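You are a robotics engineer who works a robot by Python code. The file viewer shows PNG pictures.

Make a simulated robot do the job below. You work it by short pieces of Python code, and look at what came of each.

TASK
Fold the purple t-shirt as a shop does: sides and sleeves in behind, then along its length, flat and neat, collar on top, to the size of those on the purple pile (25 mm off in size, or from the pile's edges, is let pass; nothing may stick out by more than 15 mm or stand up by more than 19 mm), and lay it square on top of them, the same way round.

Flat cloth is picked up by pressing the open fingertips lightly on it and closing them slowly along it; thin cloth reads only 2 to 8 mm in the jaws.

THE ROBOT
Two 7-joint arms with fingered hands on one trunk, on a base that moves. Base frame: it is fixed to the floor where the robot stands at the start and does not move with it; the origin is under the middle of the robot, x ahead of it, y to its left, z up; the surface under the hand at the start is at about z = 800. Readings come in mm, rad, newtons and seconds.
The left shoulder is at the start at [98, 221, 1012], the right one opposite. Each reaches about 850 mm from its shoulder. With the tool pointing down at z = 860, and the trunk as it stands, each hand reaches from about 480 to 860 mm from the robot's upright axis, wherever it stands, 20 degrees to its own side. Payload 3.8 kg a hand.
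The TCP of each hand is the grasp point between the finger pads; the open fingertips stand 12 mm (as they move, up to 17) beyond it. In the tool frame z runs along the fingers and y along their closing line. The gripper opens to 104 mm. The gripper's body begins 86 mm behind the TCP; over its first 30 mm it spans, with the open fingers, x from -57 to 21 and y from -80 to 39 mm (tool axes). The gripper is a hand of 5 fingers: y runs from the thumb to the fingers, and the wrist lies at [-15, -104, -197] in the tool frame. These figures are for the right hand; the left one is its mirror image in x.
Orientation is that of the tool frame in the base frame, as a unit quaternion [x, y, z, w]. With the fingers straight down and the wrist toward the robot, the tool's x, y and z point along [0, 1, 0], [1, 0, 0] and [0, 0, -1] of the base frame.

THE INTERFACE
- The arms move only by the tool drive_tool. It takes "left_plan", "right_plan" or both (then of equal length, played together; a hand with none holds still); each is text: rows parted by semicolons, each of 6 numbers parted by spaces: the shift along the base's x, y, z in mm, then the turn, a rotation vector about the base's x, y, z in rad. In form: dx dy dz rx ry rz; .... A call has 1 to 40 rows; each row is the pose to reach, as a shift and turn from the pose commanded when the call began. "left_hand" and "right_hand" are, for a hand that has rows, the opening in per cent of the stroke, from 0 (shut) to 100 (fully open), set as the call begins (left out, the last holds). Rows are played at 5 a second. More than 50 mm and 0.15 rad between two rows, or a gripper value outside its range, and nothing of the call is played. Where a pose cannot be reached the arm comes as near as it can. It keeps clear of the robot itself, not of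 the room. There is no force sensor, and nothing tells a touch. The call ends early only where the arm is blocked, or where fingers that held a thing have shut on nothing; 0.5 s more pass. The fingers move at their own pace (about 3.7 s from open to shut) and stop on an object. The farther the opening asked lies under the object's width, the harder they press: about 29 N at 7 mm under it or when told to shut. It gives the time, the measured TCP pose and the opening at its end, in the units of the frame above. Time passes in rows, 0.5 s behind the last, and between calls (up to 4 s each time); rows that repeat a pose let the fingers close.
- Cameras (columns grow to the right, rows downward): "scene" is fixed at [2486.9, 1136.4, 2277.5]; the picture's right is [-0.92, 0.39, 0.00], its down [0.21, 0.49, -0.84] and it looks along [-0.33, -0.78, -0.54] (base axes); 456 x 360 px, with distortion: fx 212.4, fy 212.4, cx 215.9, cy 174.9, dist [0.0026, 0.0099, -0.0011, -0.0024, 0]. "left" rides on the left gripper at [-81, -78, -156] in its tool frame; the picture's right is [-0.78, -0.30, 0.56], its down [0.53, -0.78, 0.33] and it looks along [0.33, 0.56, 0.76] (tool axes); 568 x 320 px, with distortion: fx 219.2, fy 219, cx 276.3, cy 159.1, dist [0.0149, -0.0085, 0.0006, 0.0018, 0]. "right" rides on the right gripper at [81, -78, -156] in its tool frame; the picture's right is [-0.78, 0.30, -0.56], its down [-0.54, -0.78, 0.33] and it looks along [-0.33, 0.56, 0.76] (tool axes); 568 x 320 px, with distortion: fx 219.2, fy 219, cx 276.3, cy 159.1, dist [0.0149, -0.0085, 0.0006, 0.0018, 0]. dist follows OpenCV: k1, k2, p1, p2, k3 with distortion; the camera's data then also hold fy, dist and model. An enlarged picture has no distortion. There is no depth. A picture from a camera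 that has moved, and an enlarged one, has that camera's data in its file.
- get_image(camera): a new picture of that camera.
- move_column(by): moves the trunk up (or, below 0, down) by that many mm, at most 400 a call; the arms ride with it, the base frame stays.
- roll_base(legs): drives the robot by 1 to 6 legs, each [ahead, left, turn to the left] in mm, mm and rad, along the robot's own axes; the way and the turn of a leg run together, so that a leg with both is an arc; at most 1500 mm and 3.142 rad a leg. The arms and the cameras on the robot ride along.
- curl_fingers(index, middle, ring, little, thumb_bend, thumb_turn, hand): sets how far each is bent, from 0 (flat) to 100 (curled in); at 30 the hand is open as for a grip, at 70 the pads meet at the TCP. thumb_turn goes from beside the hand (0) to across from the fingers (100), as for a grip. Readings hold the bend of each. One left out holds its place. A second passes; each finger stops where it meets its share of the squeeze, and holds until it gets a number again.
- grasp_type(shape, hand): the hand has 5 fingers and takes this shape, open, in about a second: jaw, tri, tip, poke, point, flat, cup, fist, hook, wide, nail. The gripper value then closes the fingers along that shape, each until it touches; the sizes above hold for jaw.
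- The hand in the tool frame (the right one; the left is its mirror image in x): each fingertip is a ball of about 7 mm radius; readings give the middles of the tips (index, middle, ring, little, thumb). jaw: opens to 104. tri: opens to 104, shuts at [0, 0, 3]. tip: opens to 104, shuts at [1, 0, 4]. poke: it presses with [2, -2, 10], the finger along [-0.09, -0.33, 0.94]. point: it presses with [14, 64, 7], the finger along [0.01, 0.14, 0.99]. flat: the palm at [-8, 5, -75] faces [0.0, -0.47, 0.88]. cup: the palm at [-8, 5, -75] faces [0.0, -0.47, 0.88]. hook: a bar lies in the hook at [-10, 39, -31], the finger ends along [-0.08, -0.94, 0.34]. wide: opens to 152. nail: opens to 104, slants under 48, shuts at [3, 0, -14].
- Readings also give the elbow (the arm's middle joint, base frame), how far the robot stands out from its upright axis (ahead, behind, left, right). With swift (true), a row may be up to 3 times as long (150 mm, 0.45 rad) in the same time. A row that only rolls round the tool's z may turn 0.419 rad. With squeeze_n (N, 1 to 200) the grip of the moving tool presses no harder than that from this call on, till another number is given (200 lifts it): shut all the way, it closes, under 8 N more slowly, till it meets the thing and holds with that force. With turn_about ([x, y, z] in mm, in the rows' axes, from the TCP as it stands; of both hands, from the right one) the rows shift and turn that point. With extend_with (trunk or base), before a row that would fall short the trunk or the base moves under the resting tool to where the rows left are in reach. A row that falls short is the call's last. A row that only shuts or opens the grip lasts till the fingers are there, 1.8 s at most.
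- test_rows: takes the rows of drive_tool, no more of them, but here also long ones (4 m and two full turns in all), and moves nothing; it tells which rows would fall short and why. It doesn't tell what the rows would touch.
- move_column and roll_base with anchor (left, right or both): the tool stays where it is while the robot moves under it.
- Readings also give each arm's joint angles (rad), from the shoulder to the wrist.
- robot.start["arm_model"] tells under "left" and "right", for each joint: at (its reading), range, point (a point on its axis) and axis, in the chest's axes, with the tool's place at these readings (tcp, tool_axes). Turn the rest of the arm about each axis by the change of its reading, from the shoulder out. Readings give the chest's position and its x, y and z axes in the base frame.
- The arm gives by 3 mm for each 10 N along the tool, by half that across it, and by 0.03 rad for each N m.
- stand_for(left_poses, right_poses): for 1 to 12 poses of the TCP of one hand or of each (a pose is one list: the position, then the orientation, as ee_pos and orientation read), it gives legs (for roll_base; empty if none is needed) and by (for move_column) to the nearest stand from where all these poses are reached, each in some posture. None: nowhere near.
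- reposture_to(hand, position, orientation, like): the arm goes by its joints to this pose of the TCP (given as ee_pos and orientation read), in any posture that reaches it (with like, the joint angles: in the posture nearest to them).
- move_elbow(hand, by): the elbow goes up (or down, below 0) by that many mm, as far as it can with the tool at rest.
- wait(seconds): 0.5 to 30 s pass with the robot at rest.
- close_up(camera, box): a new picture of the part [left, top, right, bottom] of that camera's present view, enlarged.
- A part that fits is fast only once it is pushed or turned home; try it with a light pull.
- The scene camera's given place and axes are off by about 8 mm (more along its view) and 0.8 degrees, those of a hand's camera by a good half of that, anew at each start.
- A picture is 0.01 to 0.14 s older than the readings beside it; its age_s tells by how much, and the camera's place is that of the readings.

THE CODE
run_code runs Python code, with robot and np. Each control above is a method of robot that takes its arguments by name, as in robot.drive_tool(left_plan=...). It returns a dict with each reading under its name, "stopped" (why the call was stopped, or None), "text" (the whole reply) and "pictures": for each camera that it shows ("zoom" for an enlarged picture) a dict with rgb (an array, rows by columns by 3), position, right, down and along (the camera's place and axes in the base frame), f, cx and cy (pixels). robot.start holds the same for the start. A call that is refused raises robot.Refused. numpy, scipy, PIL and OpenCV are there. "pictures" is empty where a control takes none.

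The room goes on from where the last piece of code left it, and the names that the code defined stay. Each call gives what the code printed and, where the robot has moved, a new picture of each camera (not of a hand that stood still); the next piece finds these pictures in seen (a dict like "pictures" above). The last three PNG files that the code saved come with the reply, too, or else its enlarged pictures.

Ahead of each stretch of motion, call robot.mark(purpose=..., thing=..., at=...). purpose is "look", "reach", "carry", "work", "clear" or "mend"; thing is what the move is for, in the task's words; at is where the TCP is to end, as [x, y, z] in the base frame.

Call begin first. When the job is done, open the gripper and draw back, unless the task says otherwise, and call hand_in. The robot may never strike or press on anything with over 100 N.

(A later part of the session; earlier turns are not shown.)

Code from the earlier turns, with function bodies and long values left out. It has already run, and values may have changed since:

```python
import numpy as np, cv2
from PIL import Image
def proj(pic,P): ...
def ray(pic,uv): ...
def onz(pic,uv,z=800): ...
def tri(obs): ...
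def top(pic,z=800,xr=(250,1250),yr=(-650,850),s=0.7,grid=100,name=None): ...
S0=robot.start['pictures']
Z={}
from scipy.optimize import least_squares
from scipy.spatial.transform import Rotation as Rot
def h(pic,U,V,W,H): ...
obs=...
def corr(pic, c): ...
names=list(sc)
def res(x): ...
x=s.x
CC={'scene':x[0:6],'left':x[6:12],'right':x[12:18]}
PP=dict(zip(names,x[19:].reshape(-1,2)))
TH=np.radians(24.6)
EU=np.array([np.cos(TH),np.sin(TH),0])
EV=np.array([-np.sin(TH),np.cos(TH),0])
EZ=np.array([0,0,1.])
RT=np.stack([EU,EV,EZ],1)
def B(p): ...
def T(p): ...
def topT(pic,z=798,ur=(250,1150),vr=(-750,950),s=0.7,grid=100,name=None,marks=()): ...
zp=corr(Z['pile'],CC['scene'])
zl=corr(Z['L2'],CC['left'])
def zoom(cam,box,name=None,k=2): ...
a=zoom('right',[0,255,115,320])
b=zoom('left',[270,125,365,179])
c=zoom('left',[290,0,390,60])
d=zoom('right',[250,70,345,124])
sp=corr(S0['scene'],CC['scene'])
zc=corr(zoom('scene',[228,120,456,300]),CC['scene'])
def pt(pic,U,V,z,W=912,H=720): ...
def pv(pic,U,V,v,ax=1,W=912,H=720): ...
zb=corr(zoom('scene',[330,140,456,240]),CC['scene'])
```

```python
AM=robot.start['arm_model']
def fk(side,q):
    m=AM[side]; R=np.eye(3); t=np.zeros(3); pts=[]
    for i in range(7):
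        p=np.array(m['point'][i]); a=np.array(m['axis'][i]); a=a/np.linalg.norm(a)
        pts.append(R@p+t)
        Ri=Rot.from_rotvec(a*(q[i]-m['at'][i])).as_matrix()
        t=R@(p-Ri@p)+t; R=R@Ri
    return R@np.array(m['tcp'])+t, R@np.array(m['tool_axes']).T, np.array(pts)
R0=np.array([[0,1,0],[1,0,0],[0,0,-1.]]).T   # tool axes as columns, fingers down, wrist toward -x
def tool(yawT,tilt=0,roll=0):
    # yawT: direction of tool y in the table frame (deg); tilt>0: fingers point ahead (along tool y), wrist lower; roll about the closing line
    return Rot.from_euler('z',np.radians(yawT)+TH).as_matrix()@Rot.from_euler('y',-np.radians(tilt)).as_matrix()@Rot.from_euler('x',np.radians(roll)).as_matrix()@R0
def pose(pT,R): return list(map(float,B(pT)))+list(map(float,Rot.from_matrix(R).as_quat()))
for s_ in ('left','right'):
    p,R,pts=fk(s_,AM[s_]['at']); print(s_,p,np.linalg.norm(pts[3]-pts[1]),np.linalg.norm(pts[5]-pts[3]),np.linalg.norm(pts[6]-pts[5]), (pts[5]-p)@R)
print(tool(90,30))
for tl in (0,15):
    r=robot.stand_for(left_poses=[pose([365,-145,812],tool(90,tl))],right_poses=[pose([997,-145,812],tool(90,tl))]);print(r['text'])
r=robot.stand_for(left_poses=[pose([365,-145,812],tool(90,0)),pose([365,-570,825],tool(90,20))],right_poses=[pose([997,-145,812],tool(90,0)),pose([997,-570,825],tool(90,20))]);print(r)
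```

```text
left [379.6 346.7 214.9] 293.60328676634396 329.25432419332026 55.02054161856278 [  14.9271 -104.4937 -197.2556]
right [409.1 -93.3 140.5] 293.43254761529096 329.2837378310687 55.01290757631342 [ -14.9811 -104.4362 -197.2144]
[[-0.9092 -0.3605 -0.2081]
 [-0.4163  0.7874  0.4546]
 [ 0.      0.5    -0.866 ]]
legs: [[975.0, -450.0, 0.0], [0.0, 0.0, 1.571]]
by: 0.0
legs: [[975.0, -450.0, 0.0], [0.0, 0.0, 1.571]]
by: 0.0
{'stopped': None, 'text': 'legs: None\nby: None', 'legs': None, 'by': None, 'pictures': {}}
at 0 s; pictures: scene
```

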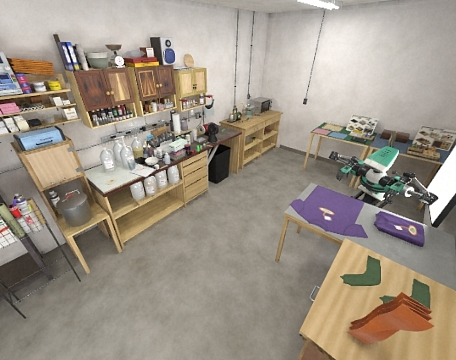

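```python
ST=robot.start
def chest(st): 
    return np.array(st['chest position']),np.array(st['chest axes']).T
def ik(side,p,R,ch,q0=None,n=12,seed=0):
    cp,cR=ch; pc=cR.T@(np.asarray(p)-cp); Rc=cR.T@R
    rg=np.array(AM[side]['range']); rng=np.random.default_rng(seed); out=[]
    starts=([np.array(q0)] if q0 is not None else [])+[rng.uniform(rg[:,0],rg[:,1]) for _ in range(n)]
    for s0 in starts:
        def f(q):
            a,b,_=fk(side,q); return np.r_[(a-pc),200*Rot.from_matrix(b@Rc.T).as_rotvec(),0.05*(q-s0)]
        s=least_squares(f,np.clip(s0,rg[:,0]+.03,rg[:,1]-.03),bounds=(rg[:,0]+.02,rg[:,1]-.02),max_nfev=60)
        if np.linalg.norm(s.fun[:6])<1.5: out.append((s.x,cR@fk(side,s.x)[2][3]+cp))
    return out
def rows_to(st,side,poses):
    p0=np.array(st[side+'_ee_pos']);Rr=Rot.from_quat(st[side+'_orientation'])
    return '; '.join(' '.join(f'{x:.4f}' for x in np.r_[np.asarray(p)-p0,(Rot.from_matrix(R)*Rr.inv()).as_rotvec()]) for p,R in poses)
def toolB(yaw,tilt=0,roll=0): return tool(yaw-np.degrees(TH),tilt,roll)
for tl in (0,30):
  for X in (250,300,350,400,450,750,780,810,850):
    Rr=toolB(0,tl)
    r=robot.test_rows(left_plan=rows_to(ST,'left',[([550,316,830],Rr),([X,316,815],Rr)]),right_plan=rows_to(ST,'right',[([550,-316,830],Rr),([X,-316,815],Rr)]))
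    print(tl,X,r['text'][:400].replace('\n',' | '))
```

```text
0 250 left hand would fall short: row 2 (row 2: joint 4 at its end (1 is at the shoulder); short by 178.0 mm and 0.0 rad; the last pose is in reach with the trunk moved by 200.0 mm; with extend_with the robot looks for a place from which the rows are in reach) | right hand would fall short: row 2 (row 2: joint 4 at its end (1 is at the shoulder); short by 178.0 mm and 0.0 rad; the last pose is in reach wi
0 300 left hand would fall short: row 2 (row 2: joint 4 at its end (1 is at the shoulder); short by 127.0 mm and 0.0 rad; the last pose is in reach with the trunk moved by 150.0 mm; with extend_with the robot looks for a place from which the rows are in reach) | right hand would fall short: row 2 (row 2: joint 4 at its end (1 is at the shoulder); short by 127.0 mm and 0.0 rad; the last pose is in reach wi
0 350 left hand would fall short: row 2 (row 2: joint 4 at its end (1 is at the shoulder); short by 78.0 mm and 0.0 rad; the last pose is in reach with the trunk moved by 150.0 mm; with extend_with the robot looks for a place from which the rows are in reach) | right hand would fall short: row 2 (row 2: joint 4 at its end (1 is at the shoulder); short by 78.0 mm and 0.0 rad; the last pose is in reach with
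0 400 left hand would fall short: row 2 (row 2: joint 4 at its end (1 is at the shoulder); short by 28.0 mm and 0.0 rad; the last pose is in reach with the trunk moved by 50.0 mm; with extend_with the robot looks for a place from which the rows are in reach) | right hand would fall short: row 2 (row 2: joint 4 at its end (1 is at the shoulder); short by 28.0 mm and 0.0 rad; the last pose is in reach with 
0 450 every row is in reach | left fingertips at the last pose, as now bent (base frame): [[508.0, 310.0, 813.0], [509.0, 327.0, 812.0], [510.0, 344.0, 816.0], [507.0, 359.0, 835.0], [391.0, 316.0, 814.0]] | right fingertips at the last pose, as now bent (base frame): [[508.0, -310.0, 812.0], [509.0, -327.0, 811.0], [509.0, -344.0, 815.0], [507.0, -359.0, 834.0], [391.0, -316.0, 813.0]]
0 750 every row is in reach | left fingertips at the last pose, as now bent (base frame): [[808.0, 310.0, 813.0], [809.0, 327.0, 812.0], [810.0, 344.0, 816.0], [807.0, 359.0, 835.0], [691.0, 316.0, 814.0]] | right fingertips at the last pose, as now bent (base frame): [[808.0, -310.0, 812.0], [809.0, -327.0, 811.0], [809.0, -344.0, 815.0], [807.0, -359.0, 834.0], [691.0, -316.0, 813.0]]
0 780 every row is in reach | left fingertips at the last pose, as now bent (base frame): [[838.0, 310.0, 813.0], [839.0, 327.0, 812.0], [840.0, 344.0, 816.0], [837.0, 359.0, 835.0], [721.0, 316.0, 814.0]] | right fingertips at the last pose, as now bent (base frame): [[838.0, -310.0, 812.0], [839.0, -327.0, 811.0], [839.0, -344.0, 815.0], [837.0, -359.0, 834.0], [721.0, -316.0, 813.0]]
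0 810 right hand would fall short: row 2 (row 2: joint 7 at its end (1 is at the shoulder); short by 6.0 mm and 0.0 rad; another posture of the arm reaches the last pose; with extend_with the robot looks for a place from which the rows are in reach) | left fingertips at the last pose, as now bent (base frame): [[868.0, 310.0, 813.0], [869.0, 327.0, 812.0], [870.0, 344.0, 816.0], [867.0, 359.0, 835.0], [75
0 850 left hand would fall short: row 2 (row 2: the arm is stretched; short by 35.0 mm and 0.0 rad; the last pose is in reach with the trunk moved by -100.0 mm; with extend_with the robot looks for a place from which the rows are in reach) | right hand would fall short: row 2 (row 2: joint 7 at its end (1 is at the shoulder); short by 47.0 mm and 0.0 rad; the last pose is in reach with the trunk moved by 
30 250 left hand would fall short: row 2 (row 2: joint 4 at its end (1 is at the shoulder); short by 253.0 mm and 0.0 rad; the last pose is in reach with the trunk moved by 150.0 mm; with extend_with the robot looks for a place from which the rows are in reach) | right hand would fall short: row 2 (row 2: joint 4, 5 at its end (1 is at the shoulder); short by 253.0 mm and 0.0 rad; the last pose is in reach
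30 300 left hand would fall short: row 2 (row 2: joint 4 at its end (1 is at the shoulder); short by 203.0 mm and 0.0 rad; the last pose is in reach with the trunk moved by 150.0 mm; with extend_with the robot looks for a place from which the rows are in reach) | right hand would fall short: row 2 (row 2: joint 4, 5 at its end (1 is at the shoulder); short by 203.0 mm and 0.0 rad; the last pose is in reach
30 350 left hand would fall short: row 2 (row 2: joint 4 at its end (1 is at the shoulder); short by 152.0 mm and 0.0 rad; the last pose is in reach with the trunk moved by 150.0 mm; with extend_with the robot looks for a place from which the rows are in reach) | right hand would fall short: row 2 (row 2: joint 4, 5 at its end (1 is at the shoulder); short by 152.0 mm and 0.0 rad; the last pose is in reach
30 400 left hand would fall short: row 2 (row 2: joint 4 at its end (1 is at the shoulder); short by 102.0 mm and 0.0 rad; the last pose is in reach with the trunk moved by 100.0 mm; with extend_with the robot looks for a place from which the rows are in reach) | right hand would fall short: row 2 (row 2: joint 4, 5 at its end (1 is at the shoulder); short by 102.0 mm and 0.0 rad; the last pose is in reach
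30 450 left hand would fall short: row 2 (row 2: joint 4 at its end (1 is at the shoulder); short by 52.0 mm and 0.0 rad; the last pose is in reach with the trunk moved by 50.0 mm; with extend_with the robot looks for a place from which the rows are in reach) | right hand would fall short: row 2 (row 2: joint 4, 5 at its end (1 is at the shoulder); short by 52.0 mm and 0.0 rad; the last pose is in reach wi
30 750 every row is in reach | left fingertips at the last pose, as now bent (base frame): [[801.0, 310.0, 842.0], [803.0, 327.0, 842.0], [802.0, 344.0, 846.0], [789.0, 359.0, 861.0], [699.0, 316.0, 784.0]] | right fingertips at the last pose, as now bent (base frame): [[801.0, -310.0, 842.0], [803.0, -327.0, 841.0], [801.0, -344.0, 845.0], [789.0, -359.0, 860.0], [700.0, -316.0, 784.0]]
30 780 every row is in reach | left fingertips at the last pose, as now bent (base frame): [[831.0, 310.0, 842.0], [833.0, 327.0, 842.0], [832.0, 344.0, 846.0], [819.0, 359.0, 861.0], [729.0, 316.0, 784.0]] | right fingertips at the last pose, as now bent (base frame): [[831.0, -310.0, 842.0], [833.0, -327.0, 841.0], [831.0, -344.0, 845.0], [819.0, -359.0, 860.0], [730.0, -316.0, 784.0]]
30 810 every row is in reach | left fingertips at the last pose, as now bent (base frame): [[861.0, 310.0, 842.0], [863.0, 327.0, 842.0], [862.0, 344.0, 846.0], [849.0, 359.0, 861.0], [759.0, 316.0, 784.0]] | right fingertips at the last pose, as now bent (base frame): [[861.0, -310.0, 842.0], [863.0, -327.0, 841.0], [861.0, -344.0, 845.0], [849.0, -359.0, 860.0], [760.0, -316.0, 784.0]]
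30 850 every row is in reach | left fingertips at the last pose, as now bent (base frame): [[901.0, 310.0, 842.0], [903.0, 327.0, 842.0], [902.0, 344.0, 846.0], [889.0, 359.0, 861.0], [799.0, 316.0, 784.0]] | right fingertips at the last pose, as now bent (base frame): [[901.0, -310.0, 842.0], [903.0, -327.0, 841.0], [901.0, -344.0, 845.0], [889.0, -359.0, 860.0], [800.0, -316.0, 784.0]]
at 0 s; pictures: scene
```

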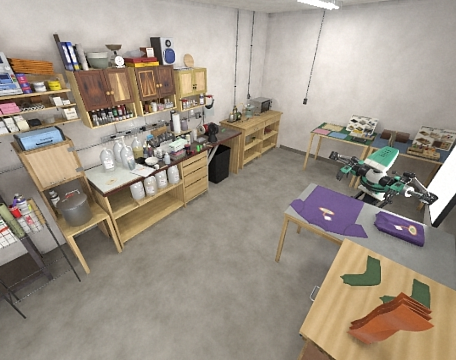

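```python
def base_T(st):
    x,y,hd=st['robot x, y, heading']; p=T([x,y,0]); return p[0],p[1],np.degrees(hd-TH)
def leg(frm,to):
    # frm,to: (u,v,heading deg) in the table frame -> arc leg
    th=np.radians(to[2]-frm[2]); a=np.radians(frm[2])
    d=np.array([[np.cos(a),np.sin(a)],[-np.sin(a),np.cos(a)]])@(np.array(to[:2],float)-np.array(frm[:2]))
    if abs(th)>1e-4:
        V=np.array([[np.sin(th),-(1-np.cos(th))],[1-np.cos(th),np.sin(th)]])/th; d=np.linalg.solve(V,d)
    return [float(d[0]),float(d[1]),float(th)]
def show(st):
    print('stopped:',st['stopped'],'t',st['t'],'base',np.round(base_T(st),1),'trunk',st['trunk travel left (down, up)'],'chest',T(st['chest position']).round(0),'out',st['stands out'])
    for s_ in ('left','right'):
        print(s_,'T',T(st[s_+'_ee_pos']).round(1),'w',st[s_+'_width'],'q',st[s_+'_joint angles'],'elb',T(st[s_+'_elbow']).round(0))
L1=leg(base_T(ST),(-90,-980,40)); print(L1)
robot.mark(purpose='reach',thing='purple t-shirt',at=list(map(float,B([365,-145,815]))))
ST=robot.roll_base(legs=[L1]); show(ST); print(ST['text'])
```

```text
[-230.31260504560697, -1011.3807162368543, 1.125482696788337]
stopped: None t 6.0 base [ -85.4 -980.1   40.4] trunk [-109.0, 348.0] chest [ -40. -940. 1024.] out [560.0, 320.0, 560.0, 470.0]
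left T [  61.6 -398.  1110.5] w 103.7 q [2.618, 1.283, -1.491, 1.784, 1.634, -1.733, 0.503] elb [-268. -488. 1088.]
right T [ 350.  -730.5 1030.7] w 103.7 q [2.33, 0.771, -1.361, 2.026, -1.674, 1.703, -1.906] elb [  407. -1091.  1117.]
t: 6.0
left_ee_pos: [221.7, -336.2, 1110.5]
left_orientation: [0.219, 0.976, -0.003, -0.002]
left_width: 103.7
left_shape: jaw
left_bend: [30.0, 30.0, 30.0, 30.0, 30.0, 97.0]
left_fingertips: [[-5.8, 57.8, 3.5], [11.5, 58.9, 5.0], [28.2, 60.1, -0.1], [43.8, 57.1, -19.1], [0.0, -58.6, 1.7]]
left_joint angles: [2.618, 1.283, -1.491, 1.784, 1.634, -1.733, 0.503]
left_elbow: [-40.8, -555.1, 1088.1]
right_ee_pos: [622.3, -518.5, 1030.7]
right_orientation: [0.22, 0.976, -0.001, 0.003]
right_width: 103.7
right_shape: jaw
right_bend: [30.0, 30.0, 30.0, 30.0, 30.0, 97.0]
right_fingertips: [[6.3, 58.4, 2.5], [-10.9, 59.1, 4.0], [-27.2, 59.0, 0.4], [-42.9, 56.5, -19.1], [0.3, -60.3, 2.3]]
right_joint angles: [2.33, 0.771, -1.361, 2.026, -1.674, 1.703, -1.906]
right_elbow: [823.9, -823.0, 1117.2]
trunk travel left (down, up): [-109.0, 348.0]
robot x, y, heading: [330.4, -926.7, 1.134]
stands out: [560.0, 320.0, 560.0, 470.0]
chest position: [354.7, -870.9, 1024.3]
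chest axes: [[0.4029, 0.8613, -0.3097], [-0.9059, 0.4236, -0.0004], [0.1308, 0.2807, 0.9508]]
cut short: leg 1
at 6 s; pictures: scene, right, left
```

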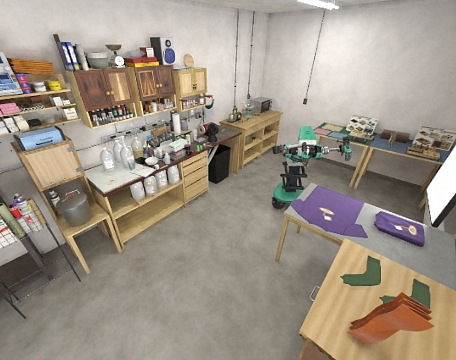

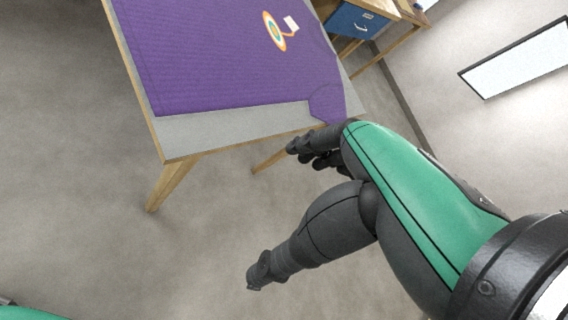

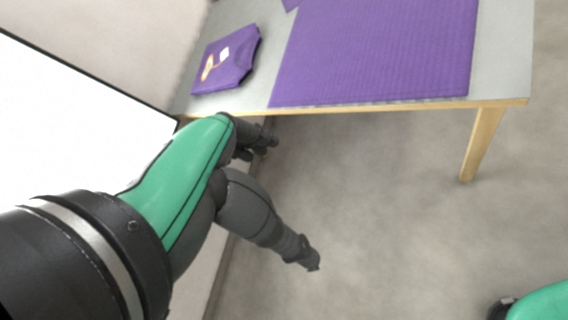

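```python
S1=seen
Z['base']=zoom('scene',[255,150,335,225],'a.png')
Z['Lp']=zoom('left',[165,10,325,100],'b.png')
Z['Rl']=zoom('right',[100,60,390,225],'c.png')
```

```text
at 6 s; pictures: a.png, b.png, c.png
```

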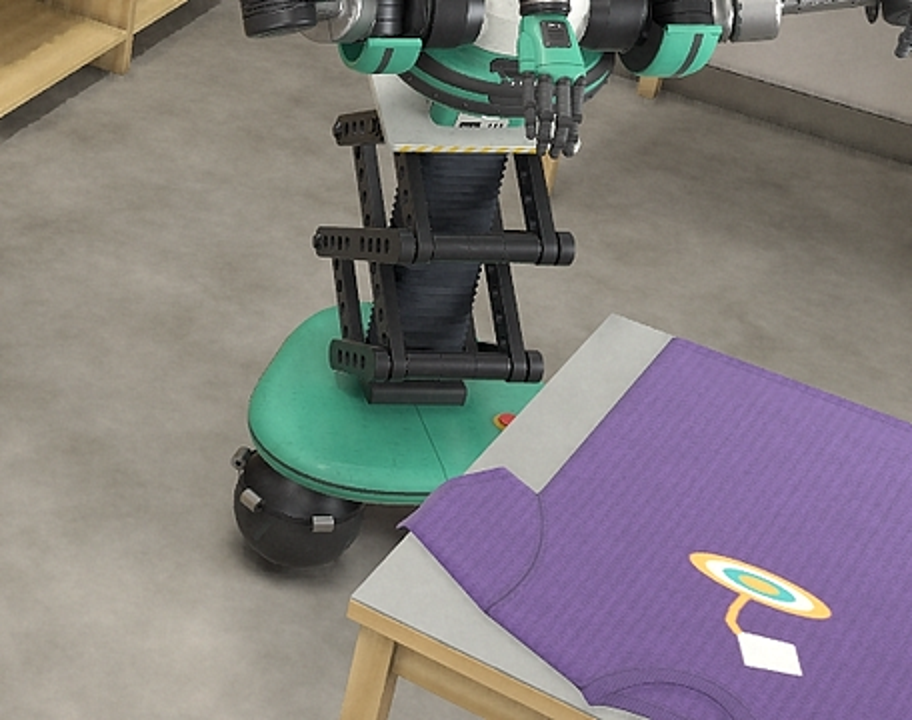

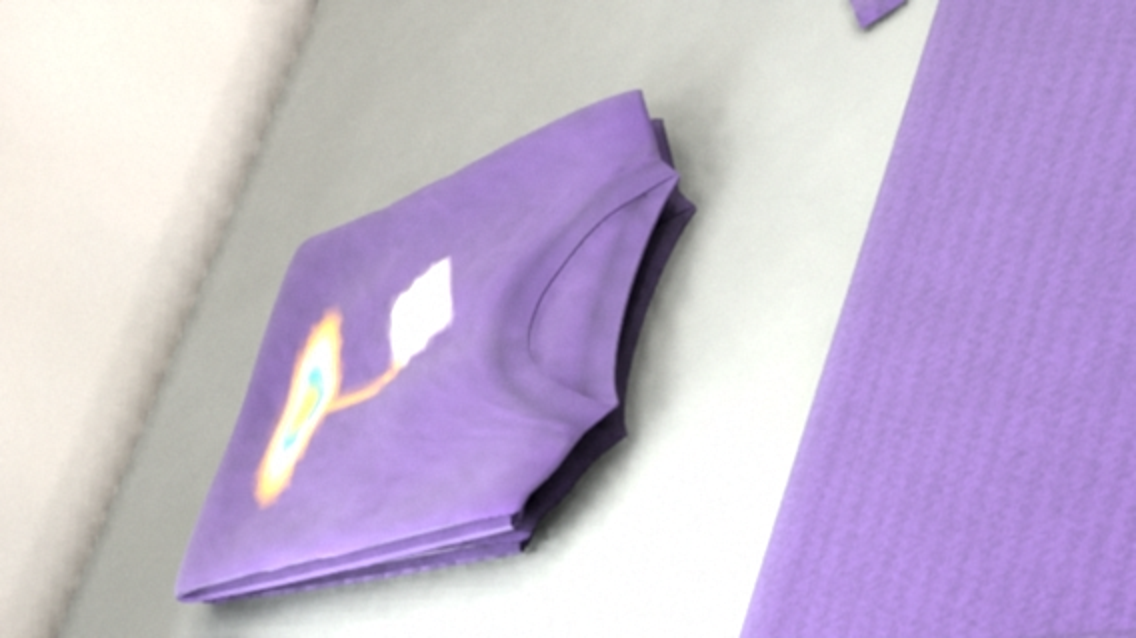

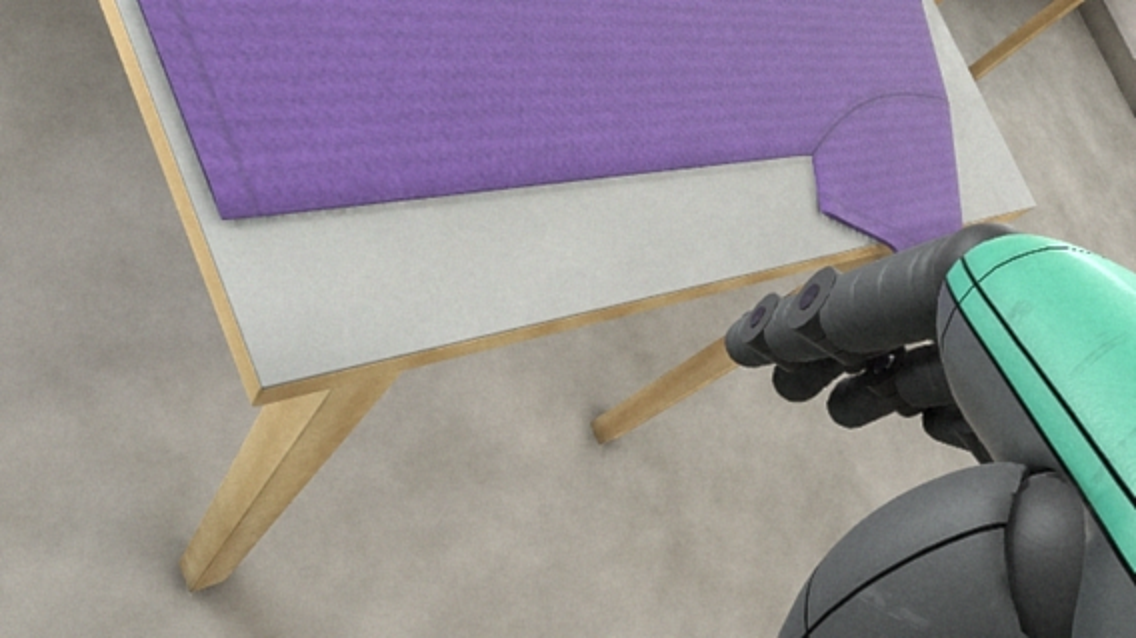

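```python
def hp(pic,U,V,k=2): return ((U+.5)/k-.5,(V+.5)/k-.5)
OBS=list(obs)
OBS+=[('r',Z['Rl'],k,hp(Z['Rl'],*v)) for k,v in dict(hR=(223,219),apR=(813,154),slR=(820,209),shR=(948,100)).items()]
OBS+=[('l',S1['left'],k,v) for k,v in dict(hL=(268,106.5),hR=(468,96)).items()]
OBS+=[('l',Z['Lp'],'slL',hp(Z['Lp'],864,29))]
# free 3D points
F=[('s',Z['pile'],'pcF',hp(0,151,294)),('l',Z['L2'],'pcF',hp(0,540,136)),('l',Z['Lp'],'pcF',hp(0,679,176)),
   ('s',Z['pile'],'pcN',hp(0,168,191)),('l',Z['L2'],'pcN',hp(0,856,338)),('l',Z['Lp'],'pcN',hp(0,618,406)),
   ('s',Z['pile'],'psF',hp(0,213,355)),('l',Z['L2'],'psF',hp(0,394,125)),('l',Z['Lp'],'psF',hp(0,640,90)),
   ('s',Z['pile'],'psN',hp(0,230,158)),('l',Z['L2'],'psN',hp(0,988,560)),('l',Z['Lp'],'psN',hp(0,520,511)),
   ('s',Z['pile'],'pd',hp(0,388,321)),('l',Z['L2'],'pd',hp(0,465,482)),('l',Z['Lp'],'pd',hp(0,450,258)),
   ('s',Z['pile'],'pe',hp(0,605,385)),('l',Z['Lp'],'pe',hp(0,303,408)),
   ('s',Z['pile'],'pfF',hp(0,740,540)),('l',Z['Lp'],'pfF',hp(0,302,243)),
   ('s',Z['pile'],'pfN',hp(0,732,330)),('l',Z['Lp'],'pfN',hp(0,176,595)),
   ('s',Z['base'],'tN',hp(0,614,313)),('r',Z['Rl'],'tN',hp(0,262,389)),('l',S1['left'],'tN',(528.5,98)),
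   ('s',Z['base'],'tF',hp(0,351,598)),('r',Z['Rl'],'tF',hp(0,1036,206))]
fn=sorted(set(f[2] for f in F))
P0={k:tri([(corr(p,CC[{'s':'scene','l':'left','r':'right'}[c]]),uv) for c,p,kk,uv in F if kk==k])[0] for k in fn}
n1=19+2*len(names)
def res2(x):
    C={'s':x[0:6],'l':x[6:12],'r':x[12:18]};z=x[18];P=dict(zip(names,x[19:n1].reshape(-1,2)));Q=dict(zip(fn,x[n1:].reshape(-1,3)))
    o=[]
    for c,pic,k,uv in OBS: o+=list((proj(corr(pic,C[c]),[*P[k],z])-uv)/(0.9 if c!='s' else .7))
    for c,pic,k,uv in F: o+=list((proj(corr(pic,C[c]),Q[k])-uv)/(3 if k in('pfF','pfN','psF','psN') else 1.5))
    o+=list(C['s']/[.01,.01,.01,6,6,10])+list(C['l']/[.007,.007,.007,4,4,4])+list(C['r']/[.007,.007,.007,4,4,4])+[(z-803)/6,(Q['tN'][2]-z+3)/1.5,(Q['tF'][2]-z+3)/1.5]
    return np.array(o)
s=least_squares(res2,np.r_[x,np.concatenate([P0[k] for k in fn])],x_scale='jac',loss='soft_l1');x2=s.x
print(x2[:18].reshape(3,6),x2[18],np.round(s.fun,1))
CC={'scene':x2[0:6],'left':x2[6:12],'right':x2[12:18]}
PP=dict(zip(names,x2[19:n1].reshape(-1,2)));QQ=dict(zip(fn,x2[n1:].reshape(-1,3)))
for k in PP: print(k,T([*PP[k],x2[18]]).round(0))
for k in QQ: print(k,T(QQ[k]).round(0))
rl=corr(Z['Rl'],CC['right'])
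print('legs',[T(onz(rl,hp(0,*p),0)).round(0) for p in [(190,590),(222,583),(181,566),(601,445),(591,424)]])
zb=corr(Z['base'],CC['scene'])
bx,by,bh=ST['robot x, y, heading']
def rob(P): d=P-np.array([bx,by,0]); return (Rot.from_euler('z',-bh).apply(d)).round(0)
for z in (200,250,300): print(z,[rob(onz(zb,hp(0,*p),z)) for p in [(248,420),(270,465),(330,492),(420,500),(280,345),(335,308),(419,407),(445,478)]])
for z in (80,100,120): print('ball',z,rob(onz(zb,hp(0,298,508),z)),rob(onz(zb,hp(0,234,508),z)))
for z in (500,550,600,650):print('knee',z,rob(onz(zb,hp(0,405,245),z)),rob(onz(zb,hp(0,572,248),z)))
for z in (740,760,780,800):print('plate',z,rob(onz(zb,hp(0,386,151),z)),rob(onz(zb,hp(0,545,151),z)))
```

```text
[[ 0.0079 -0.002   0.0064 -0.2903 -4.0933 27.5475]
 [-0.0063 -0.0036 -0.0043 -5.3662  1.6523 -5.1196]
 [ 0.0037 -0.0099 -0.0029 -6.6741 -1.0951  1.507 ]] 798.8807907908393 [ 0.   0.   0.8  4.  -0.2  0.7 -0.8 -0.1 -0.   1.3 -0.1 -0.4  0.  -0.4  0.2 -0.1 -0.6 -0.6  0.3  0.1  0.3 -0.1 -0.6 -1.5  0.4 -0.9  0.3  0.5 -0.1
  0.  -0.3  0.3  0.   0.5 -0.1 -0.2  0.6 -0.1  0.4  0.7 -0.5  0.8 -0.3  0.1  0.1 -0.1 -0.  -0.2 -0.7  1.   0.  -0.5 -0.2 -0.4 -0.2 -0.1 -0.1 -0.3
  0.4 -0.   0.4  0.4  0.6  1.  -0.5 -0.3  0.6 -1.  -0.5  0.1 -0.3 -0.  -0.5  0.   0.1  1.2 -0.2 -0.2 -0.6  0.3  0.1 -1.1 -0.5 -0.4  0.2 -0.2 -0.
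  0.1  0.3 -0.   0.2  0.6  0.4  0.3  0.3 -0.8 -0.8 -0.3 -0.6  0.5  0.1  0.1  0.9  0.4  0.3 -0.   0.4 -0.4  0.3 -1.4 -0.7 -0.7  0.1 19.2  0.4 -0.3
  0.5 -0.  -0.7  0.5 -1.2  0.  -0.2  0.2 -0.3  0.   0.1  0.2 -0.3 -0.6  1.3 -0.4  0.  -0.4  0.3 -0.3  0.8 -0.2  0.6 -0.  -0.7  2.8 -0.9 -0.5 -0.6
 -1.3  0.4 -1.3  0.5 -1.4 -0.4 -1.7 -0.3  0.4 -0.7 -0.4 -0.4]
dS [ 838. -279.  799.]
dH [ 820. -230.  799.]
dL [ 862. -209.  799.]
dC [ 885. -257.  799.]
el [ 750. -288.  799.]
apL [754. -29. 799.]
slL [732.  18. 799.]
stL [866. 101. 799.]
shL [978. -67. 799.]
cL [1039. -199.  799.]
cR [1041. -353.  799.]
shR [ 977. -487.  799.]
apR [ 755. -526.  799.]
slR [ 734. -572.  799.]
hR [ 342. -524.  799.]
hL [343. -34. 799.]
pcF [646.  99. 818.]
pcN [502.  86. 816.]
pd [576. 237. 833.]
pe [543. 369. 826.]
pfF [680. 447. 834.]
pfN [415. 434. 828.]
psF [706. 142. 829.]
psN [437. 118. 828.]
tF [1050. -604.  795.]
tN [ 333. -603.  795.]
legs [array([ 383., -597.,    0.]), array([ 416., -602.,    0.]), array([ 382., -566.,    0.]), array([ 992., -603.,    0.]), array([ 990., -564.,    0.])]
200 [array([   8., -259.,  200.]), array([ 128., -248.,  200.]), array([ 195., -167.,  200.]), array([212., -29., 200.]), array([-213., -160.,  200.]), array([-332.,  -36.,  200.]), array([-35.,  35., 200.]), array([155.,  26., 200.])]
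250 [array([  74., -279.,  250.]), array([ 191., -268.,  250.]), array([ 257., -189.,  250.]), array([273., -55., 250.]), array([-141., -182.,  250.]), array([-257.,  -62.,  250.]), array([ 32.,   8., 250.]), array([218.,  -1., 250.])]
300 [array([ 141., -299.,  300.]), array([ 255., -288.,  300.]), array([ 319., -211.,  300.]), array([335., -80., 300.]), array([ -69., -205.,  300.]), array([-183.,  -87.,  300.]), array([100., -19., 300.]), array([281., -28., 300.])]
ball 80 [  89. -176.   80.] [  92. -283.   80.]
ball 100 [ 114. -185.  100.] [ 116. -290.  100.]
ball 120 [ 138. -193.  120.] [ 141. -298.  120.]
knee 500 [-70. -32. 500.] [-66. 234. 500.]
knee 550 [ 10. -62. 550.] [ 13. 197. 550.]
knee 600 [ 90. -92. 600.] [ 93. 160. 600.]
knee 650 [ 170. -121.  650.] [173. 123. 650.]
plate 740 [  46. -133.  740.] [ 42. 106. 740.]
plate 760 [  82. -146.  760.] [ 77.  90. 760.]
plate 780 [ 117. -158.  780.] [113.  75. 780.]
plate 800 [ 153. -171.  800.] [148.  59. 800.]
at 6 s; pictures: none, as the robot has not moved
```

```python
L2=leg(base_T(ST),(703,-990,90)); L3=leg((703,-990,90),(703,-855,90)); print(L2,L3)
robot.mark(purpose='reach',thing='purple t-shirt',at=list(map(float,B([364,-140,812]))))
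ST=robot.roll_base(legs=[L2,L3]); show(ST); print(ST['text'][-120:])
if ST['stopped'] is None:
    ST=robot.move_column(by=150); show(ST); print(ST['chest axes'])
```

```text
[332.1694222761935, -742.7174039956853, 0.8661473227855018] [135.0, 8.266365894244634e-15, 0.0]
stopped: None t 11.8 base [ 702.1 -858.5   89.7] trunk [-109.0, 347.0] chest [ 702. -799. 1025.] out [560.0, 370.0, 560.0, 470.0]
left T [ 357.9 -369.6 1111.9] w 103.7 q [2.618, 1.283, -1.491, 1.784, 1.634, -1.733, 0.503] elb [ 210. -677. 1089.]
right T [ 797.7 -367.3 1031.8] w 103.7 q [2.33, 0.771, -1.361, 2.026, -1.674, 1.703, -1.906] elb [1108. -558. 1117.]
 1024.6]
chest axes: [[-0.391, 0.8673, -0.3081], [-0.9116, -0.411, -0.0001], [-0.1267, 0.2808, 0.9514]]
cut short: leg 1
stopped: None t 14.2 base [ 702.  -858.6   89.7] trunk [-259.0, 197.0] chest [ 702. -857. 1187.] out [560.0, 370.0, 540.0, 460.0]
left T [ 357.8 -367.9 1259.2] w 103.7 q [1.709, 1.073, -0.749, 1.656, 1.312, -1.862, 0.426] elb [ 235. -659. 1210.]
right T [ 798.  -365.4 1178.7] w 103.7 q [1.911, 0.698, -1.262, 1.881, -1.861, 1.702, -2.023] elb [1092. -587. 1248.]
[[-0.4087, 0.9067, -0.1041], [-0.9117, -0.4109, -0.0001], [-0.0429, 0.0948, 0.9946]]
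at 14 s; pictures: scene, right, left
```

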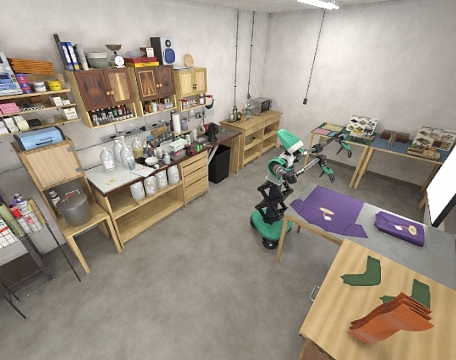

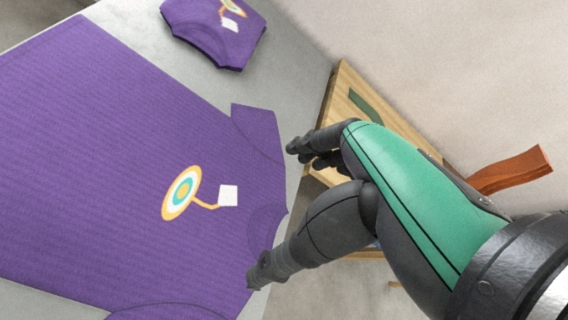

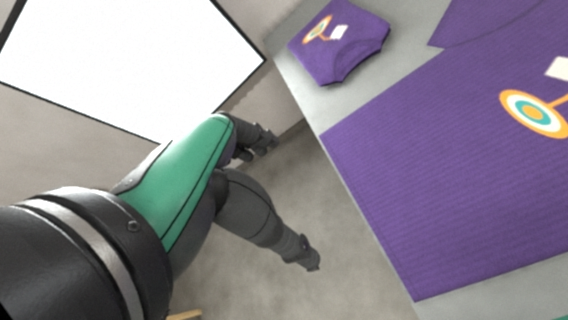

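```python
from scipy.spatial.transform import Slerp
CMD={}
def sync(st=None):
    st=st or ST
    for s_ in ('left','right'): CMD[s_]=(np.array(st[s_+'_ee_pos'],float),Rot.from_quat(st[s_+'_orientation']).as_matrix())
sync()
def interp(start,ways,ns):
    # ways: list of (pT,R); ns: rows for each stretch
    out=[];p0,R0_=start
    for (pT,R),n in zip(ways,ns):
        p1=B(pT); sl=Slerp([0,1],Rot.from_matrix([R0_,R]))
        for i in range(1,n+1): out.append((p0+(p1-p0)*i/n,sl(i/n).as_matrix()))
        p0,R0_=p1,R
    return out
def plan(ways,step=45,ang=0.13,ns=None,start=None):
    start=start or CMD
    if ns is None:
        m=len(next(iter(ways.values())));ns=[1]*m
        steps=step if hasattr(step,'__len__') else [step]*m
        for s_,w in ways.items():
            p0,R0_=start[s_]
            for i,(pT,R) in enumerate(w):
                p1=B(pT); a=Rot.from_matrix(R@R0_.T).magnitude()
                ns[i]=max(ns[i],int(np.ceil(np.linalg.norm(p1-p0)/steps[i]-1e-6)),int(np.ceil(a/ang-1e-6)));p0,R0_=p1,R
    return {s_:interp(start[s_],w,ns) for s_,w in ways.items()}
def txt(s_,poses):
    p0,R0_=CMD[s_]
    return '; '.join(' '.join(f'{x:.4f}' for x in np.r_[p-p0,Rot.from_matrix(R@R0_.T).as_rotvec()]) for p,R in poses)
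def test(ways,**k):
    pl=plan(ways,ns=[1]*len(next(iter(ways.values()))))
    r=robot.test_rows(**{s_+'_plan':txt(s_,pl[s_]) for s_ in pl},**k)
    print('\n'.join(l for l in r['text'].split('\n') if 'fingertips' not in l)); return r
def go(ways,step=45,ang=0.13,ns=None,quiet=False,**k):
    global ST
    pl=plan(ways,step,ang,ns)
    ST=robot.drive_tool(**{s_+'_plan':txt(s_,pl[s_]) for s_ in pl},**k)
    bad=ST['stopped'] is not None or 'short' in ST['text']
    for s_ in pl: CMD[s_]=pl[s_][-1]
    if bad: print('!!',ST['text']); sync()
    if not quiet:
        show(ST)
        for s_ in pl: print(s_,'rows',len(pl[s_]),'err',T(np.array(ST[s_+'_ee_pos'])-pl[s_][-1][0]).round(1),'tips',ST[s_+'_fingertips'])
    return ST
S2=seen
topT(corr(S2['left'],CC['left']),z=798,ur=(300,1100),vr=(-650,550),s=0.8,name='a.png',marks=[T([*PP[k],799]) for k in PP]);
topT(corr(S2['right'],CC['right']),z=798,ur=(300,1100),vr=(-650,550),s=0.8,name='b.png',marks=[T([*PP[k],799]) for k in PP]);
def both(v,z,tl,uL=364,uR=990): return ((uL,v,z),tool(90,tl)),((uR,v,z),tool(90,tl))
def W(lst,**k):
    a=[both(*e,**k) for e in lst]; return {'left':[e[0] for e in a],'right':[e[1] for e in a]}
test(W([(-140,860,0),(-140,806,0),(-140,900,15),(-60,1320,45),(-270,1180,45),(-420,1040,40),(-520,900,40),(-565,825,35),(-620,860,35)]));
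```

```text
left hand would fall short: row 6, 7, 8, 9 (row 6: joint 4 at its end (1 is at the shoulder); short by 28.0 mm and 0.017 rad; another posture of the arm reaches the last pose; with extend_with the robot looks for a place from which the rows are in reach)
right hand would fall short: row 6, 7, 8, 9 (row 6: joint 3, 4, 5 at its end (1 is at the shoulder); short by 63.0 mm and 0.017 rad; the last pose is in reach with the trunk moved by 50.0 mm; with extend_with the robot looks for a place from which the rows are in reach)
at 14 s; pictures: scene, a.png, b.png
```

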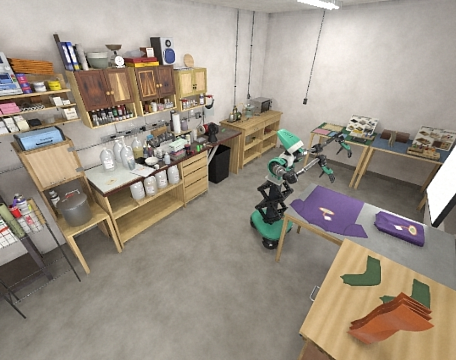

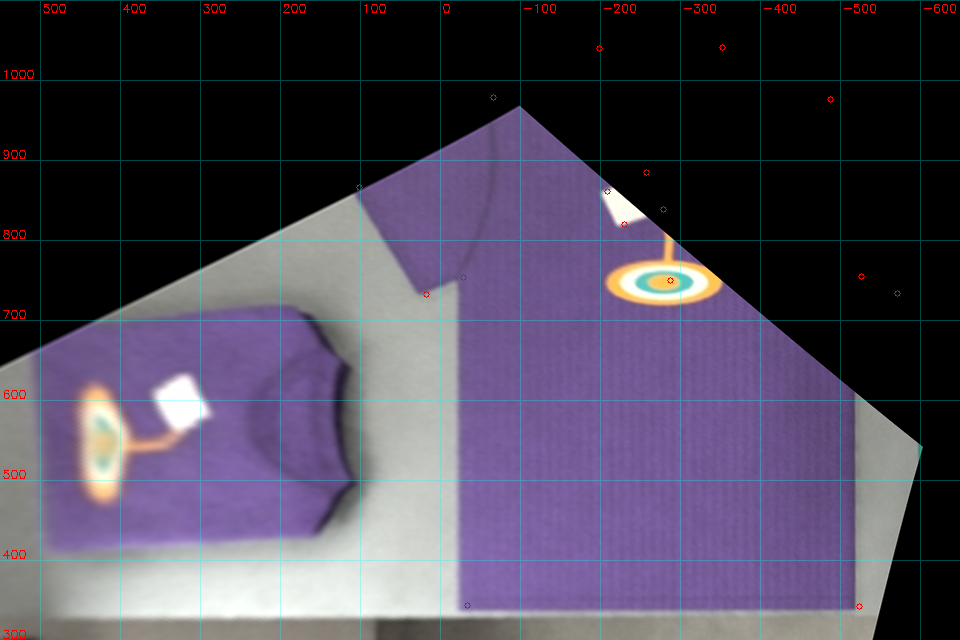

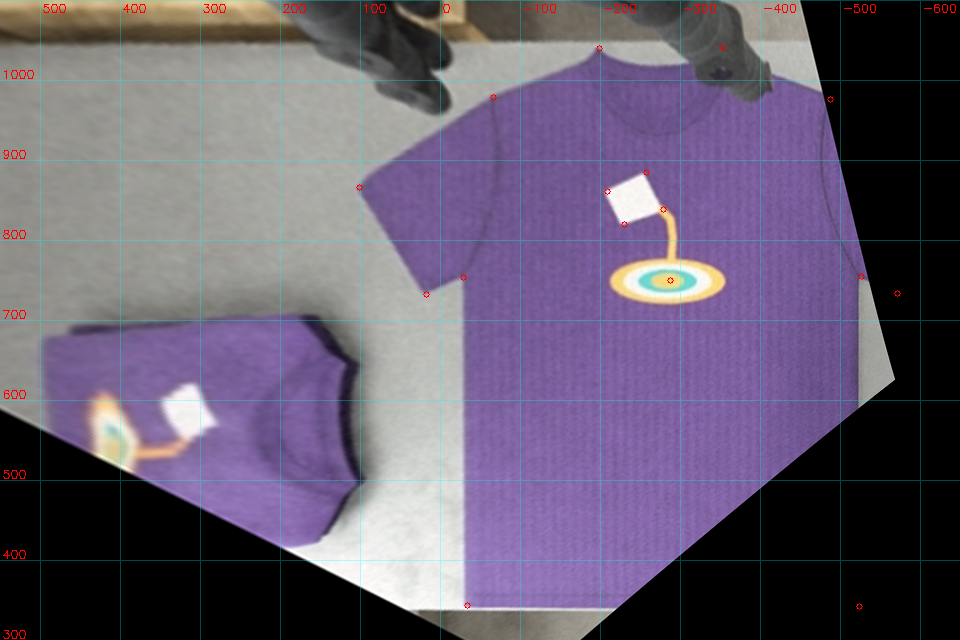

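```python
dz=-150
test(W([(-140,860,0),(-140,806,0),(-140,900,15),(-60,1320+dz,45),(-270,1180+dz,45),(-420,1040+dz,35),(-520,900+dz,35),(-565,825+dz,35),(-620,860+dz,35)]));
robot.mark(purpose='reach',thing='purple t-shirt',at=list(map(float,B([364,-138,812]))))
go(W([(-170,960,1.5),(-138,850,1.5)]),step=[48,35],left_hand=50,right_hand=50);
```

```text
right hand would fall short: row 5, 7, 8, 9 (row 5: joint 5 at its end (1 is at the shoulder); short by 105.0 mm and 0.0 rad; another posture of the arm reaches the last pose; with extend_with the robot looks for a place from which the rows are in reach)
stopped: None t 17.8 base [ 702.1 -858.5   89.7] trunk [-259.0, 197.0] chest [ 702. -858. 1187.] out [790.0, 370.0, 420.0, 420.0]
left T [ 364.2 -139.   852.1] w 52.7 q [1.21, 0.565, -0.965, 0.752, 0.984, -0.834, 0.122] elb [ 347. -576. 1082.]
right T [ 990.  -138.9  852.5] w 52.6 q [1.375, 0.56, -1.414, 0.819, -1.977, 0.75, -2.784] elb [1056. -568. 1110.]
left rows 12 err [ 0.2 -1.   2.1] tips [[-6.6, 33.5, 3.8], [10.4, 33.0, 3.9], [27.3, 33.9, -0.1], [42.7, 35.7, -12.0], [0.3, -33.9, 2.5]]
right rows 12 err [ 0.  -0.9  2.5] tips [[5.9, 32.5, 4.5], [-10.7, 32.8, 4.6], [-27.2, 34.2, 0.2], [-42.0, 36.5, -12.2], [0.3, -34.2, 3.4]]
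at 18 s; pictures: scene, right, left
```

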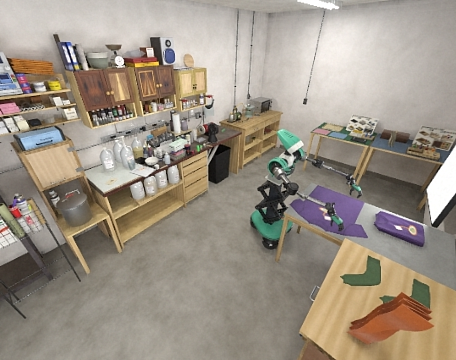

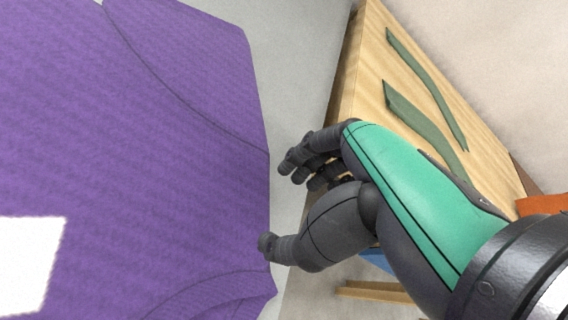

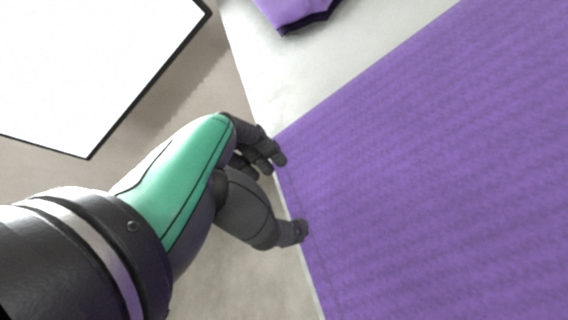

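```python
S3=seen
for tl in (45,30,15):
    print('tilt',tl)
    test({'right':W([(-140,806,0),(-140,900,15),(-80,1320+dz,tl),(-270,1180+dz,tl),(-420,1040+dz,min(tl,35)),(-520,900+dz,min(tl,35)),(-565,825+dz,35),(-620,860+dz,35)])['right']});
def tipsB(st,s_):
    return np.array(st[s_+'_ee_pos'])+np.array(st[s_+'_fingertips'])@Rot.from_quat(st[s_+'_orientation']).as_matrix().T
for s_,nm in (('left','a.png'),('right','b.png')):
    p=zoom(s_,[200,100,400,270]); im=cv2.resize(p['rgb'],None,fx=2,fy=2,interpolation=cv2.INTER_CUBIC)
    for P in tipsB(ST,s_):
        for pc,col in ((p,(255,0,0)),(corr(p,CC[s_]),(0,255,0))):
            uv=proj(pc,P)*2+.5; rr=7*pc['f']*2/np.linalg.norm(P-pc['position'])
            cv2.circle(im,(int(uv[0]),int(uv[1])),int(rr),col,1)
    Image.fromarray(im).save(nm)
a=topT(corr(S3['left'],CC['left']),z=798,ur=(300,550),vr=(-250,50),s=2,grid=50,marks=[T([*PP[k],799]) for k in PP]);
b=topT(corr(S3['right'],CC['right']),z=798,ur=(820,1070),vr=(-250,50),s=2,grid=50,marks=[T([*PP[k],799]) for k in PP]);
Image.fromarray(np.hstack([a,b])).save('c.png')
```

```text
tilt 45
right hand would fall short: row 4, 6, 7, 8 (row 4: joint 5, 7 at its end (1 is at the shoulder); short by 78.0 mm and 0.0 rad; another posture of the arm reaches the last pose; with extend_with the robot looks for a place from which the rows are in reach)
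tilt 30
right hand would fall short: row 6, 7, 8 (row 6: joint 5, 7 at its end (1 is at the shoulder); short by 119.0 mm and 0.017 rad; another posture of the arm reaches the last pose; with extend_with the robot looks for a place from which the rows are in reach)
tilt 15
right hand would fall short: row 6, 7, 8 (row 6: joint 5 at its end (1 is at the shoulder); short by 173.0 mm and 0.0 rad; another posture of the arm reaches the last pose; with extend_with the robot looks for a place from which the rows are in reach)
at 18 s; pictures: scene, a.png, b.png, c.png
```

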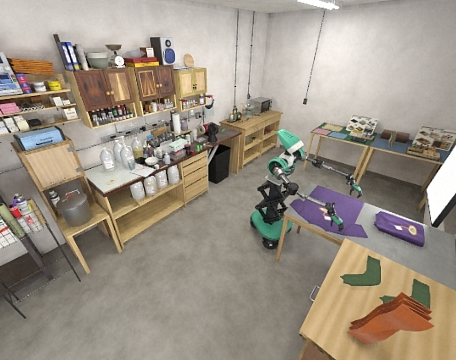

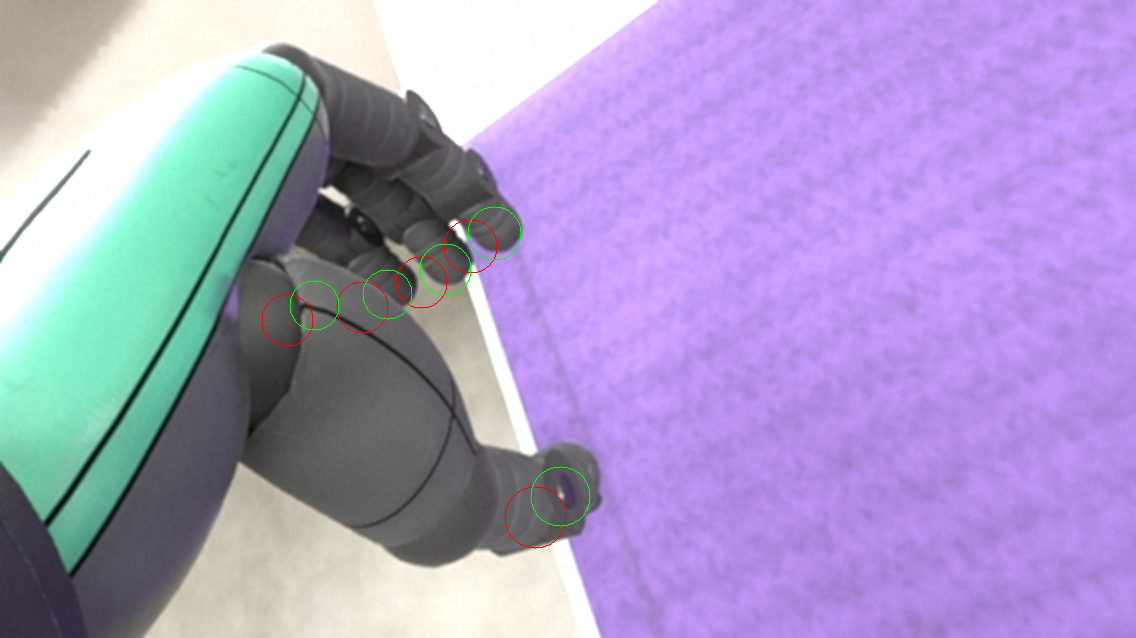

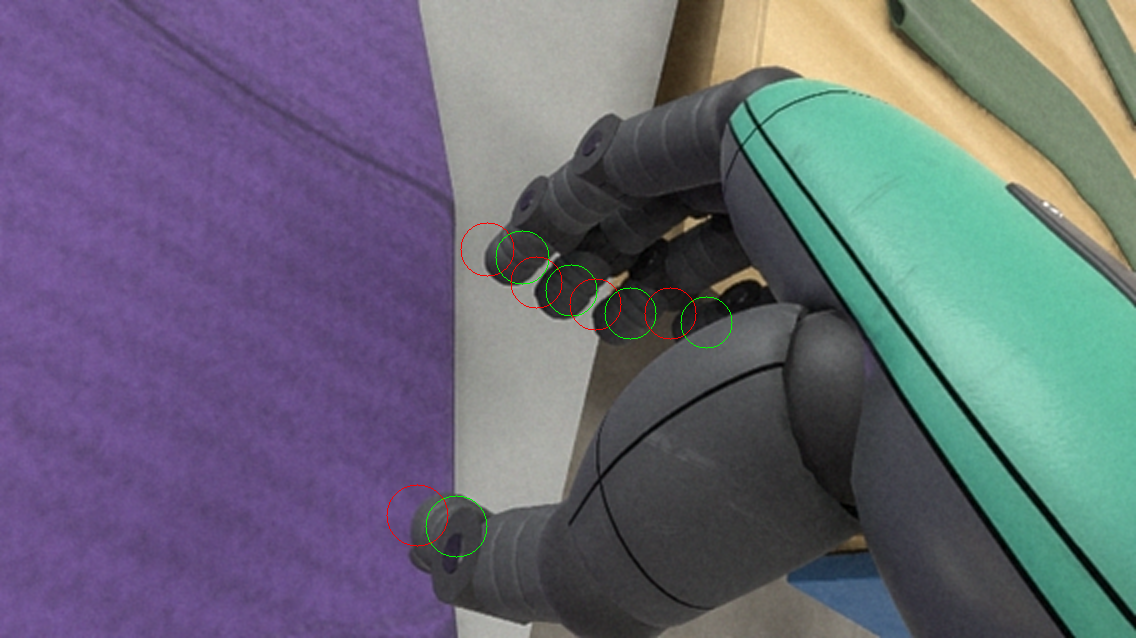

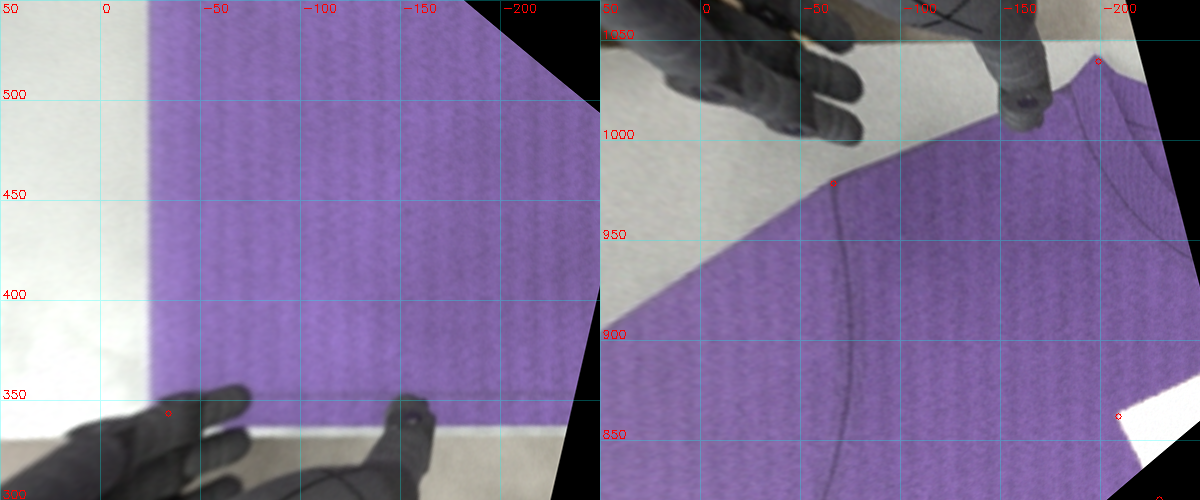

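```python
Rr=tool(90,1.5)
sol=ik('right',B([980,-140,910]),Rr,chest(ST),q0=[1.375,0.56,-1.2,0.85,1.165,-0.75,0.357],n=0);print(sol)
robot.mark(purpose='reach',thing='purple t-shirt',at=list(map(float,B([980,-138,812]))))
go({'right':[((980,-150,930),Rr)]});
P_=pose([980,-140,910],Rr)
ST=robot.reposture_to(hand='right',position=P_[:3],orientation=P_[3:],like=list(map(float,sol[0][0])));show(ST)
CMD['right']=(B([980,-140,910]),Rr)
test(W([(-138,806,0),(-140,900,15),(-60,1320+dz,45),(-270,1180+dz,45),(-420,1040+dz,35),(-520,900+dz,35),(-565,825+dz,35),(-620,860+dz,35)],uR=980));
```

```text
[(array([ 1.3992,  0.5974, -1.2799,  0.9369,  1.071 , -0.907 ,  0.39  ]), array([1206.462 ,  -75.269 , 1121.4137]))]
stopped: None t 18.6 base [ 702.  -858.6   89.7] trunk [-259.0, 197.0] chest [ 702. -858. 1187.] out [780.0, 370.0, 420.0, 450.0]
left T [ 364.1 -139.1  852.2] w 52.7 q [1.21, 0.565, -0.965, 0.752, 0.984, -0.834, 0.122] elb [ 347. -576. 1082.]
right T [ 979.2 -150.9  932.6] w 52.6 q [1.487, 0.672, -1.407, 1.052, -2.005, 0.92, -2.676] elb [1084. -578. 1142.]
right rows 2 err [-0.8 -0.9  2.6] tips [[5.9, 32.5, 4.5], [-10.7, 32.8, 4.6], [-27.2, 34.2, 0.2], [-42.0, 36.5, -12.2], [0.3, -34.2, 3.4]]
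stopped: None t 22.6 base [ 702.  -858.6   89.7] trunk [-259.0, 197.0] chest [ 702. -858. 1187.] out [790.0, 370.0, 420.0, 430.0]
left T [ 364.3 -139.1  852.2] w 52.7 q [1.225, 0.574, -1.011, 0.752, 1.016, -0.824, 0.133] elb [ 345. -576. 1085.]
right T [ 980.2 -139.7  910.5] w 52.6 q [1.361, 0.593, -1.201, 0.946, 1.019, -0.929, 0.38] elb [1065. -573. 1114.]
every row is in reach
at 23 s; pictures: scene, right
```

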